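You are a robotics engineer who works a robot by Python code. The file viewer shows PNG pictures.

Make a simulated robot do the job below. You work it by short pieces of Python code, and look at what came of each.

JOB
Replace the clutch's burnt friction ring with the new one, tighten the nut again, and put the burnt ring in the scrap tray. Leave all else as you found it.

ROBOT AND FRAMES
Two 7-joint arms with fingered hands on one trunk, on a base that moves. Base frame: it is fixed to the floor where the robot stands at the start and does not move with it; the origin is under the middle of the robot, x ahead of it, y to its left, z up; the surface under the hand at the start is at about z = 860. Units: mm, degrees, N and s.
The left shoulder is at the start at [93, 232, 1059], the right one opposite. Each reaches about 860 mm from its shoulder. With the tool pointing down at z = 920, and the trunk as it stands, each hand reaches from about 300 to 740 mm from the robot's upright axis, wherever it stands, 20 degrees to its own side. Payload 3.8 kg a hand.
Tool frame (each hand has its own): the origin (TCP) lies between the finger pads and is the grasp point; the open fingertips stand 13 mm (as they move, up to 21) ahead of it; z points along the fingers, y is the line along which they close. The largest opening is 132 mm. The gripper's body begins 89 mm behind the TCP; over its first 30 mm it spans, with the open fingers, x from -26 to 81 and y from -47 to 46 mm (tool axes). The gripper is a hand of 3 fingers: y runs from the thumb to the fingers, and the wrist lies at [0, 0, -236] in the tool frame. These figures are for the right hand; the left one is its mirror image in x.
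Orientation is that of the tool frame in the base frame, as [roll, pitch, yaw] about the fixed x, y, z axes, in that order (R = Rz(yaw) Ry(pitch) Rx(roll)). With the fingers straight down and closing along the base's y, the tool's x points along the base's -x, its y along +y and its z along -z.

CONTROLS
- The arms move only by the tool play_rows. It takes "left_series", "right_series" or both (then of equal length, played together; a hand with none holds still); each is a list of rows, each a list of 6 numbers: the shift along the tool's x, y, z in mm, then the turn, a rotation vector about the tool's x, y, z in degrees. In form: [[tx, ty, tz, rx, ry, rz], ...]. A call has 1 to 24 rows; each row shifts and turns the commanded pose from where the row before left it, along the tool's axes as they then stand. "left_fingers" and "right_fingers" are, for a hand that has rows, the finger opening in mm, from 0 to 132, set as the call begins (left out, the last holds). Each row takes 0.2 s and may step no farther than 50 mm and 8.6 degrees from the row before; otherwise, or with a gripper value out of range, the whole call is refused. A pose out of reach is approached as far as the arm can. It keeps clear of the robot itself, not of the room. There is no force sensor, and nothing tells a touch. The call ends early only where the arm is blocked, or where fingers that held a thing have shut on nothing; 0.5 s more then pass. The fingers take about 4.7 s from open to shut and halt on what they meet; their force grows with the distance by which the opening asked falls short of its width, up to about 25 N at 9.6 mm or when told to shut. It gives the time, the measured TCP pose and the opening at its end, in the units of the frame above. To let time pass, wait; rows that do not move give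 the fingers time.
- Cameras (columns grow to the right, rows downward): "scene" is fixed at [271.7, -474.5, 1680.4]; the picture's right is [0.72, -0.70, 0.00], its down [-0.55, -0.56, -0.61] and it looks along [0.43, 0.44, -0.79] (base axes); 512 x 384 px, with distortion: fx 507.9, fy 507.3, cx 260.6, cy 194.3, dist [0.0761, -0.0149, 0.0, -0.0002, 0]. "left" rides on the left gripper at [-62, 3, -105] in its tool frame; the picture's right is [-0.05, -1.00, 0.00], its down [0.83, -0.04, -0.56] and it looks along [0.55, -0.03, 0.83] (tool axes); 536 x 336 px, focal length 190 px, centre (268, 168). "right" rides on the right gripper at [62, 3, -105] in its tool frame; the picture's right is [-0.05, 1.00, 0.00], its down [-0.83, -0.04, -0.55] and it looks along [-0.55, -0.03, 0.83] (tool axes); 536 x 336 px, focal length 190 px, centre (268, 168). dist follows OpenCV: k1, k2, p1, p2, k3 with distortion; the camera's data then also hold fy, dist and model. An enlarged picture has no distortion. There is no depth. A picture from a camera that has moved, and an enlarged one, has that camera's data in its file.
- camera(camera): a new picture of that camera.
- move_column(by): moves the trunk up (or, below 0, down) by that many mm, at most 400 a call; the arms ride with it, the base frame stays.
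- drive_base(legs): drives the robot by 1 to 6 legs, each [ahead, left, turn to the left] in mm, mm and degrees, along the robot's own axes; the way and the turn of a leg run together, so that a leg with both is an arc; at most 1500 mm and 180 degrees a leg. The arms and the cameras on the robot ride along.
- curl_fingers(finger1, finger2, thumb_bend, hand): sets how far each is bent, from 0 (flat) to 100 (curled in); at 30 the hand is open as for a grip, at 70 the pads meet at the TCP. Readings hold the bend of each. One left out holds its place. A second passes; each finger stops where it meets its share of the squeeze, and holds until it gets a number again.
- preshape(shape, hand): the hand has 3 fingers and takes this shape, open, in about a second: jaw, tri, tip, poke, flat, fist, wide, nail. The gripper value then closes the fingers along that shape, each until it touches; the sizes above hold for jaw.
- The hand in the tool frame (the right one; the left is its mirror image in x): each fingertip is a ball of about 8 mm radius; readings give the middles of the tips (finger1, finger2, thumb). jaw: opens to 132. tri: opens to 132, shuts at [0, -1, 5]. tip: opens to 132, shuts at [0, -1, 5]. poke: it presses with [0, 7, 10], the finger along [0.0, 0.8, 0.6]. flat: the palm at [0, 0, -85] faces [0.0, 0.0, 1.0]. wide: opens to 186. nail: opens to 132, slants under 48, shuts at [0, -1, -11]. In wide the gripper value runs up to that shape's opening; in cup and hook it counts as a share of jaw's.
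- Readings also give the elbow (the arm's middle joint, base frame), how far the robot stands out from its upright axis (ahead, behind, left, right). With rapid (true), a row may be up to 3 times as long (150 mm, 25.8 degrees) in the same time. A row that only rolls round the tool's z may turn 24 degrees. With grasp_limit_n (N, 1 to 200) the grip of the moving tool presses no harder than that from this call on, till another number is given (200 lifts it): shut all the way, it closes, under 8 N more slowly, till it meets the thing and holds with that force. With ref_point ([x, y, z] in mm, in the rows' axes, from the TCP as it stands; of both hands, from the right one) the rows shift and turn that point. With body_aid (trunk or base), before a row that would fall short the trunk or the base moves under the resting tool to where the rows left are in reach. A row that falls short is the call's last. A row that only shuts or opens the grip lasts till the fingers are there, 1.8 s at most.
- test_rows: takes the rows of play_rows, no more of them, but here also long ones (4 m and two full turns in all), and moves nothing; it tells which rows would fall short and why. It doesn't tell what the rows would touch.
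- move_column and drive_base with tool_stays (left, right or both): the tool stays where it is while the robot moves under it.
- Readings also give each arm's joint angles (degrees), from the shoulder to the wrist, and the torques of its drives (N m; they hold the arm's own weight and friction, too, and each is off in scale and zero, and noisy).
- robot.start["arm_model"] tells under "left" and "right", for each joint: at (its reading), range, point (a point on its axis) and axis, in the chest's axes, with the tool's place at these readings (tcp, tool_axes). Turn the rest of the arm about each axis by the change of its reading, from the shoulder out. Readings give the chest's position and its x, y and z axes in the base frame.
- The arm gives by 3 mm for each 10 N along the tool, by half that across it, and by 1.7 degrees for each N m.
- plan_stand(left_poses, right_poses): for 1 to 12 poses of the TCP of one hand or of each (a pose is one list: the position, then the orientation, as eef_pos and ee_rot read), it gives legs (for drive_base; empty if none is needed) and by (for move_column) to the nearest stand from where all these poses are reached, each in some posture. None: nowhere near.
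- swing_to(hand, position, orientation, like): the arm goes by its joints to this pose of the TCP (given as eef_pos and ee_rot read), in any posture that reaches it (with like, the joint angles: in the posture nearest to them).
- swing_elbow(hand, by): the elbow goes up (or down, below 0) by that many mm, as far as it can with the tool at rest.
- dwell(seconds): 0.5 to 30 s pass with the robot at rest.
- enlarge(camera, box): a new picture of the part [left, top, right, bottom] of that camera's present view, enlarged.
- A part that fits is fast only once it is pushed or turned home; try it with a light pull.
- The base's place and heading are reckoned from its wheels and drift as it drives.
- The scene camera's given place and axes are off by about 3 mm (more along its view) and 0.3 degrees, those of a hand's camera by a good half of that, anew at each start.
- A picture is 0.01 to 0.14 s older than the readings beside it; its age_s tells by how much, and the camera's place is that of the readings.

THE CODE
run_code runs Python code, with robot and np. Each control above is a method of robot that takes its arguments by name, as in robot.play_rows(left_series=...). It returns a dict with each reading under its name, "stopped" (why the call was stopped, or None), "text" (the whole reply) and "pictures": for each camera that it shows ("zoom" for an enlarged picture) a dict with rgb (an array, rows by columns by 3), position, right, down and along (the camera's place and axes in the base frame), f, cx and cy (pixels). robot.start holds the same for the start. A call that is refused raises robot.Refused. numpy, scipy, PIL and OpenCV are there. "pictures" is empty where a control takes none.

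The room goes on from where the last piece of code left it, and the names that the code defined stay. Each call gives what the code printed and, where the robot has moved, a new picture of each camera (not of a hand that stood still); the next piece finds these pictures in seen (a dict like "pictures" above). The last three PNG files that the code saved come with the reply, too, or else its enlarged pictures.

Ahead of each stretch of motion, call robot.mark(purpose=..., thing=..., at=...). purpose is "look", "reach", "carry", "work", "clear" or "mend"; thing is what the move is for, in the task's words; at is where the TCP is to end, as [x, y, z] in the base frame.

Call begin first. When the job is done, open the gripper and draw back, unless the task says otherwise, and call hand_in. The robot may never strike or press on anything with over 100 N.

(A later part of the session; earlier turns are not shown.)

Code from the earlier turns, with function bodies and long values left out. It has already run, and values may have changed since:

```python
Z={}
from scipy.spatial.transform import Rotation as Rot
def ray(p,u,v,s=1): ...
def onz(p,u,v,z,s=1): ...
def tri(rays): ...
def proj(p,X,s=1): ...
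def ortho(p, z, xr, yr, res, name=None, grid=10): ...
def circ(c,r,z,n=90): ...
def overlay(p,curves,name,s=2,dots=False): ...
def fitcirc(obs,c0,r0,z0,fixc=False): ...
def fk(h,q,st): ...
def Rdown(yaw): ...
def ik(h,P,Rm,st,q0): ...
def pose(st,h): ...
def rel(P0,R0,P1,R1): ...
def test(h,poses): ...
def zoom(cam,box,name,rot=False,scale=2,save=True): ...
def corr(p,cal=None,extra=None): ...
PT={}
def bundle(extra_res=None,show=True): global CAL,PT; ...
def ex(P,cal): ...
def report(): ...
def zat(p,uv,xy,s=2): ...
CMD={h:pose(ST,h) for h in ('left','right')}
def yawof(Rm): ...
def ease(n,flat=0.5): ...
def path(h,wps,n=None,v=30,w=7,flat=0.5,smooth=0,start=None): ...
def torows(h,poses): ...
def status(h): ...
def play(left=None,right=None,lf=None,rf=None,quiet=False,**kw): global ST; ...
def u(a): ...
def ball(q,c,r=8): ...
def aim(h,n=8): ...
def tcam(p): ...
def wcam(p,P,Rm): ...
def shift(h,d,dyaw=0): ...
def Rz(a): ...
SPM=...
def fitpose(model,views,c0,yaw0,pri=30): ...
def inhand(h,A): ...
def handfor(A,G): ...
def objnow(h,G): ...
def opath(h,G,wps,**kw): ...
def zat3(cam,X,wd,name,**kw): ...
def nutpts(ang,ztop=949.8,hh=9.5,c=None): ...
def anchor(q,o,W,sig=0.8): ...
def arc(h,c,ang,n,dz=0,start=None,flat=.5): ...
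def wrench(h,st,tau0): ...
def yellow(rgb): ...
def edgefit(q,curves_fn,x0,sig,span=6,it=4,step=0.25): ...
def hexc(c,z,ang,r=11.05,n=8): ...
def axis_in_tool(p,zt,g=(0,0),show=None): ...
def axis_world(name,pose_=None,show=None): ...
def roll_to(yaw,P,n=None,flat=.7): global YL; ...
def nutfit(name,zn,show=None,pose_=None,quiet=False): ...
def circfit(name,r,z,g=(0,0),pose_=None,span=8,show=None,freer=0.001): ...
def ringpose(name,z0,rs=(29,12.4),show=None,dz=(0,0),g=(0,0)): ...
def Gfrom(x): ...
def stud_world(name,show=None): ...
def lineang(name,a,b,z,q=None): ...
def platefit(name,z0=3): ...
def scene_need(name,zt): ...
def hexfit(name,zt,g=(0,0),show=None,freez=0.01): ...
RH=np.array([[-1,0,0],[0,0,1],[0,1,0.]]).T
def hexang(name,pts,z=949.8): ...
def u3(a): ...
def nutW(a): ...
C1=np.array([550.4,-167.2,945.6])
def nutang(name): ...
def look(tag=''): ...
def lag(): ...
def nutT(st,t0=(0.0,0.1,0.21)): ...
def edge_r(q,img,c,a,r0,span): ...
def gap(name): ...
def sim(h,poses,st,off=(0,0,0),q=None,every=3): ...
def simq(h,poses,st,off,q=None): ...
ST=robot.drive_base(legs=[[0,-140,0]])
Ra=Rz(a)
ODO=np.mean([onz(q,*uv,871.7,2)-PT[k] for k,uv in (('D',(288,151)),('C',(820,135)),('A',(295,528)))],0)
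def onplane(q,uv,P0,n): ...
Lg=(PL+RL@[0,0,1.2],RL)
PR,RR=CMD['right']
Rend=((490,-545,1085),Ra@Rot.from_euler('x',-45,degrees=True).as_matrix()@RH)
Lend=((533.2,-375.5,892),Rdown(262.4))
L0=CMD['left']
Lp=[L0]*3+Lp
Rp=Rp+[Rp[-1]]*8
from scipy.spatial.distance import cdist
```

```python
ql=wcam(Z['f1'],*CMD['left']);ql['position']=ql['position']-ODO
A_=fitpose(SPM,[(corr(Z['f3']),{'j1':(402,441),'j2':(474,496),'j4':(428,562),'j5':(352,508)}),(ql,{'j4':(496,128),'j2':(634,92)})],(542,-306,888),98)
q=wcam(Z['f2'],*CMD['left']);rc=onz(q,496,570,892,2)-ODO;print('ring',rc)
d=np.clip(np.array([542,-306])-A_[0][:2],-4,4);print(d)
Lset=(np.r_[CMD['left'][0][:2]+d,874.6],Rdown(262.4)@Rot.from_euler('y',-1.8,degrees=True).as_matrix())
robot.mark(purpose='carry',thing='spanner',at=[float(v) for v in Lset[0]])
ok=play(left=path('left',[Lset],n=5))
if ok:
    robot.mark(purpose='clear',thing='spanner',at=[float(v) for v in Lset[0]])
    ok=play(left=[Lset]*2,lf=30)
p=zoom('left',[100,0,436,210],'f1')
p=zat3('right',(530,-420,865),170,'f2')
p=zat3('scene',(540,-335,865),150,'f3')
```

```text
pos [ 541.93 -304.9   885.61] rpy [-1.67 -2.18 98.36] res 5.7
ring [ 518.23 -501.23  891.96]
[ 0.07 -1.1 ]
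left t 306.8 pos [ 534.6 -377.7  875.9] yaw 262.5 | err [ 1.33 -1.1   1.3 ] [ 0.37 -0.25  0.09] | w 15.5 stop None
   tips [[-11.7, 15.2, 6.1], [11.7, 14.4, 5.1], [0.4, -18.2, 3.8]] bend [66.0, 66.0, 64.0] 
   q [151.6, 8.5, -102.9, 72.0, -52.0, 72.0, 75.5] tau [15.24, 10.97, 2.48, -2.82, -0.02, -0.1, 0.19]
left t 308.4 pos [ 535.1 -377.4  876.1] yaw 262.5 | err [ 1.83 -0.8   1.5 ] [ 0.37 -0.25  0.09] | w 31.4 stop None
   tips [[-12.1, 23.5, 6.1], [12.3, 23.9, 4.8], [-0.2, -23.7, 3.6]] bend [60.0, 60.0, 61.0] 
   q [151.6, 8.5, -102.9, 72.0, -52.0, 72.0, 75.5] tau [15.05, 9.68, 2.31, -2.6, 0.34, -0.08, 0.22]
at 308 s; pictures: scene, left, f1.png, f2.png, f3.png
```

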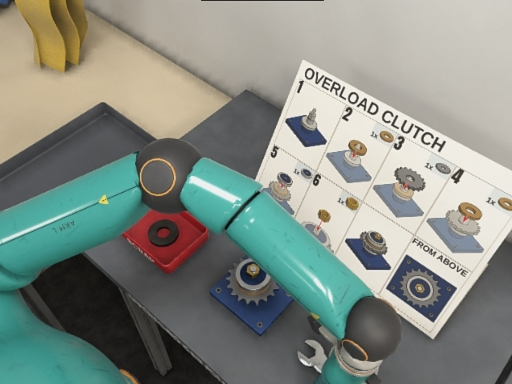

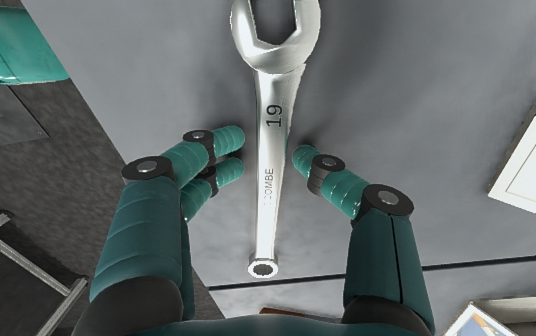

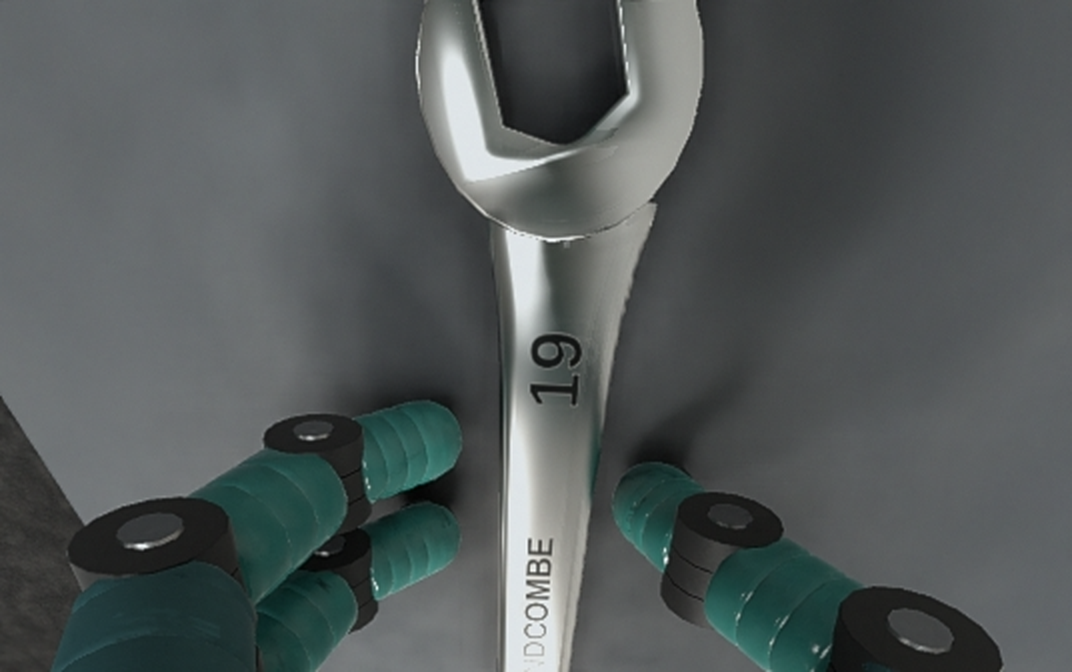

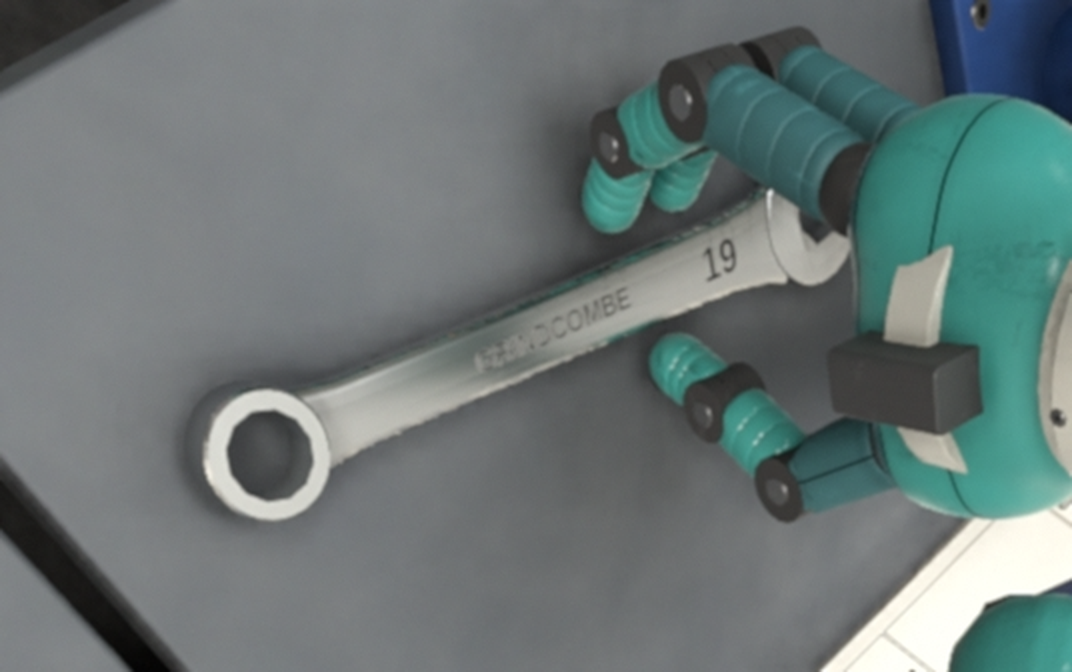

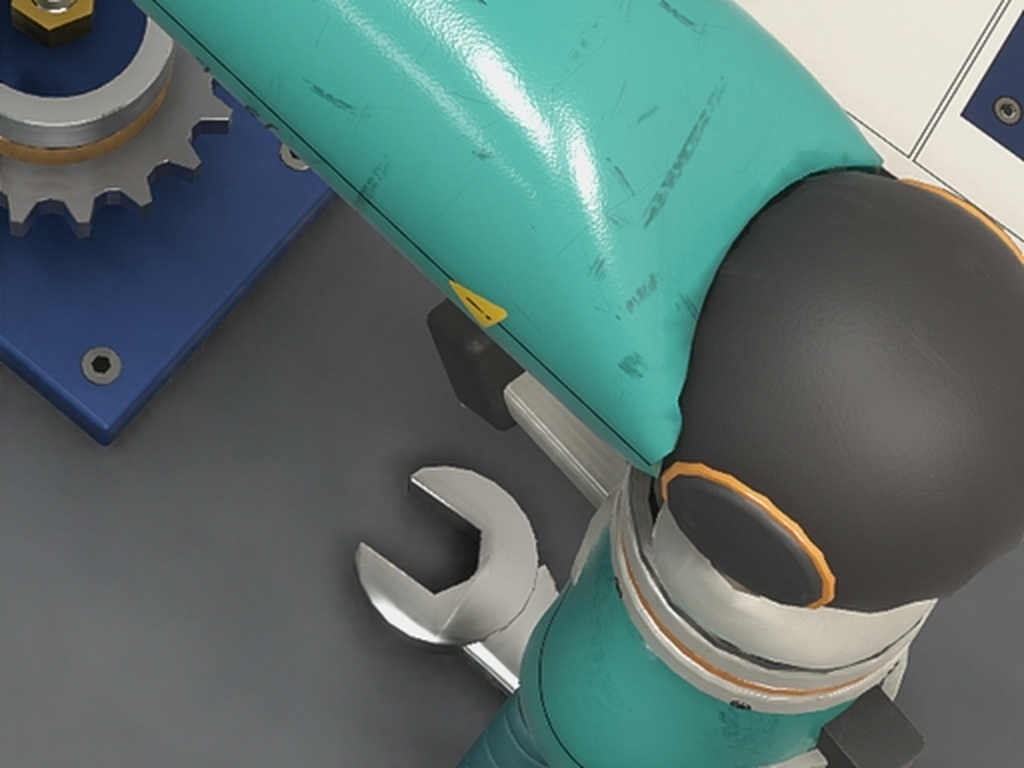

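```python
Lp=path('left',[((533,-374,925),Rdown(262.4)),((500,-280,1050),Rdown(255))],n=10,smooth=1)
t=robot.test_rows(left_series=torows('left',Lp))['text'];print(t)
robot.mark(purpose='clear',thing='spanner',at=[500,-280,1050])
if t.startswith('every'): ok=play(left=Lp)
zat3('scene',C1,60,'tmp',save=False)
p=zat3('right',(550,-167,920),100,'g1')
p=zat3('left',(530,-400,865),260,'g2')
p=zoom('scene',[100,150,400,375],'g3')
print(onz(corr(Z['f3']),410,476,866.2,2),PT['j1'],onz(corr(Z['f3']),360,543,866,2),PT['j5'])
```

```text
every row is in reach
left fingertips at the last pose, as now bent (base frame): [[480.0, -263.0, 1042.0], [474.0, -286.0, 1043.0], [524.0, -287.0, 1045.0]]
left t 310.7 pos [ 498.2 -280.9 1049. ] yaw 255.2 | err [-1.8 -0.9 -1. ] [ 0.02 -0.32  0.2 ] | w 30.3 stop None
   tips [[-11.8, 22.8, 5.6], [11.9, 22.6, 4.9], [-0.2, -23.7, 3.6]] bend [61.0, 61.0, 61.0] 
   q [156.7, 32.4, -82.7, 88.8, -52.2, 90.8, 74.6] tau [14.9, 6.94, 2.88, -3.37, 0.13, -0.08, 0.13]
[ 551.68 -288.95  866.2 ] [ 550.2  -289.24  866.15] [ 531.03 -291.88  866.  ] [ 529.99 -292.02  865.94]
at 311 s; pictures: scene, left, g1.png, g2.png, g3.png
```

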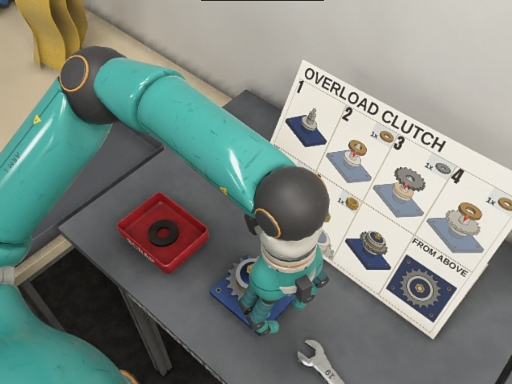

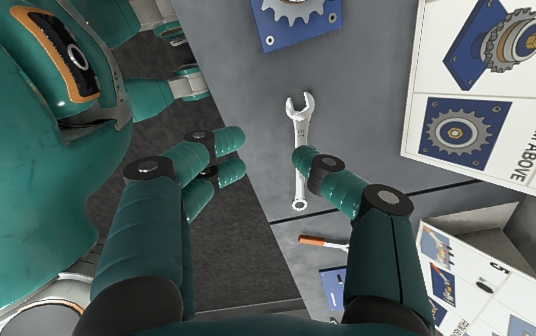

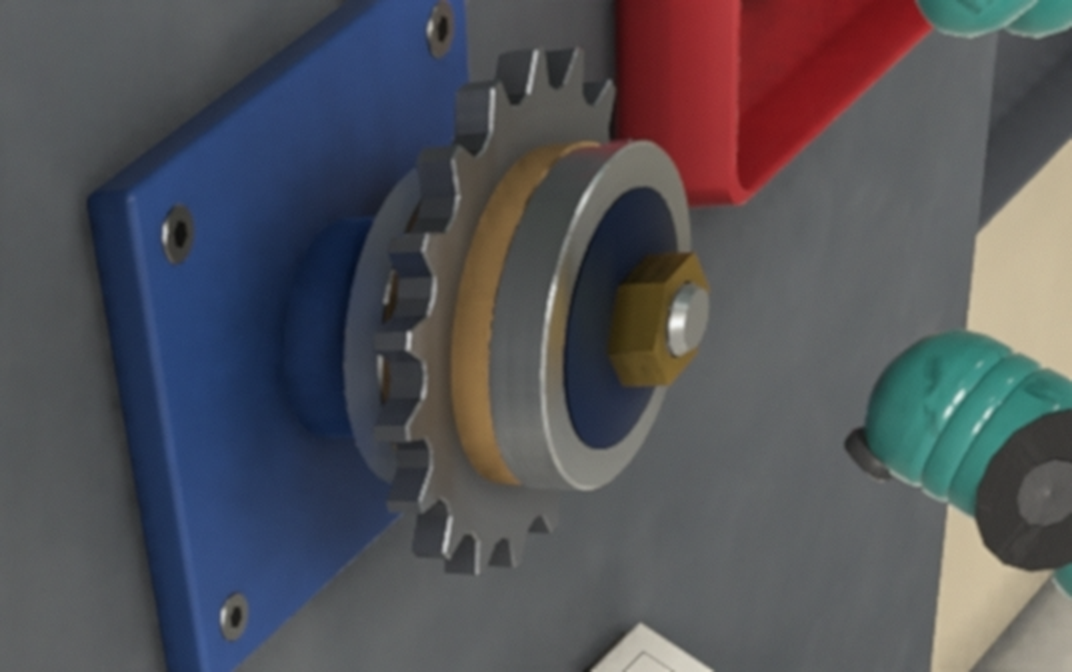

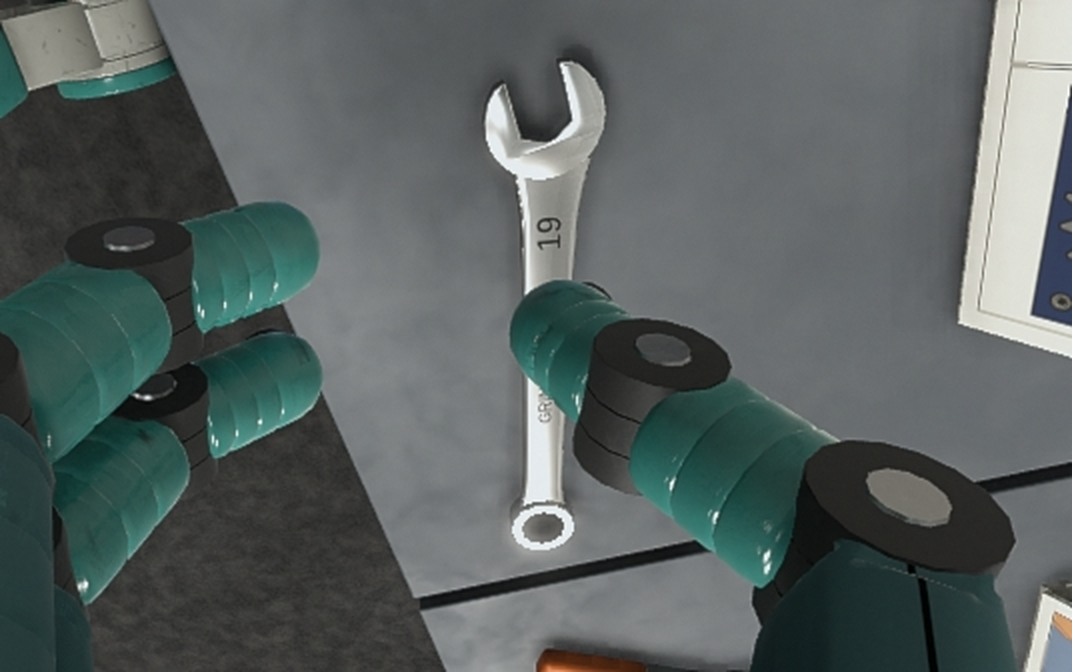

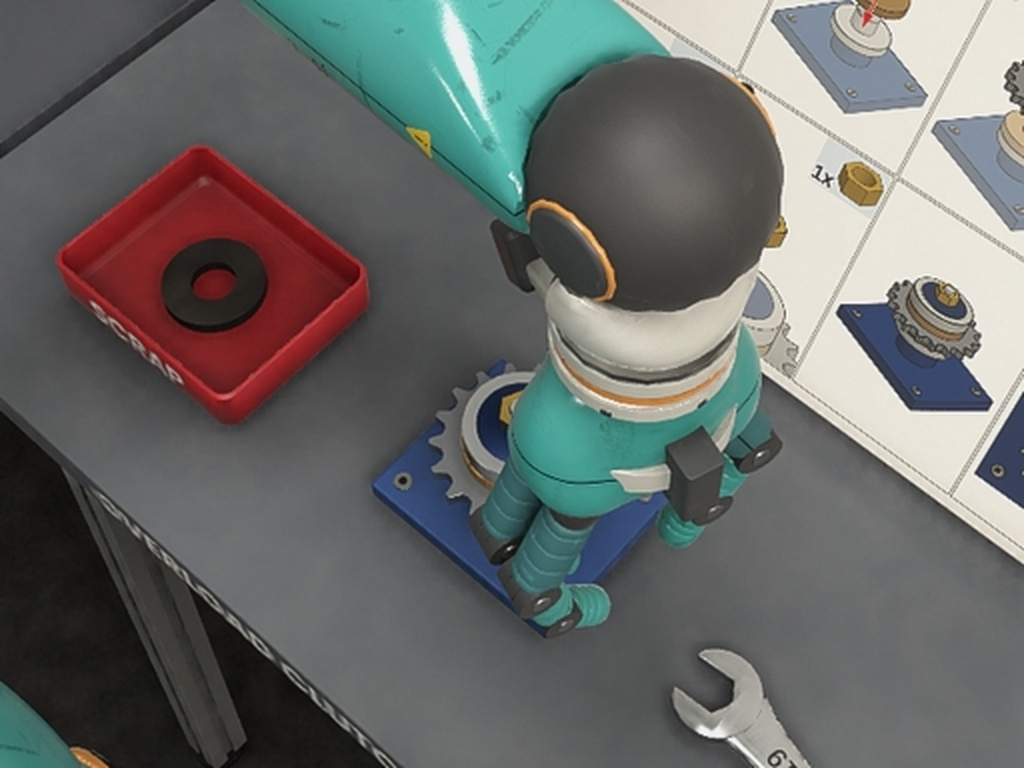

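Request:
hand_in()

```text
Handed in.
```

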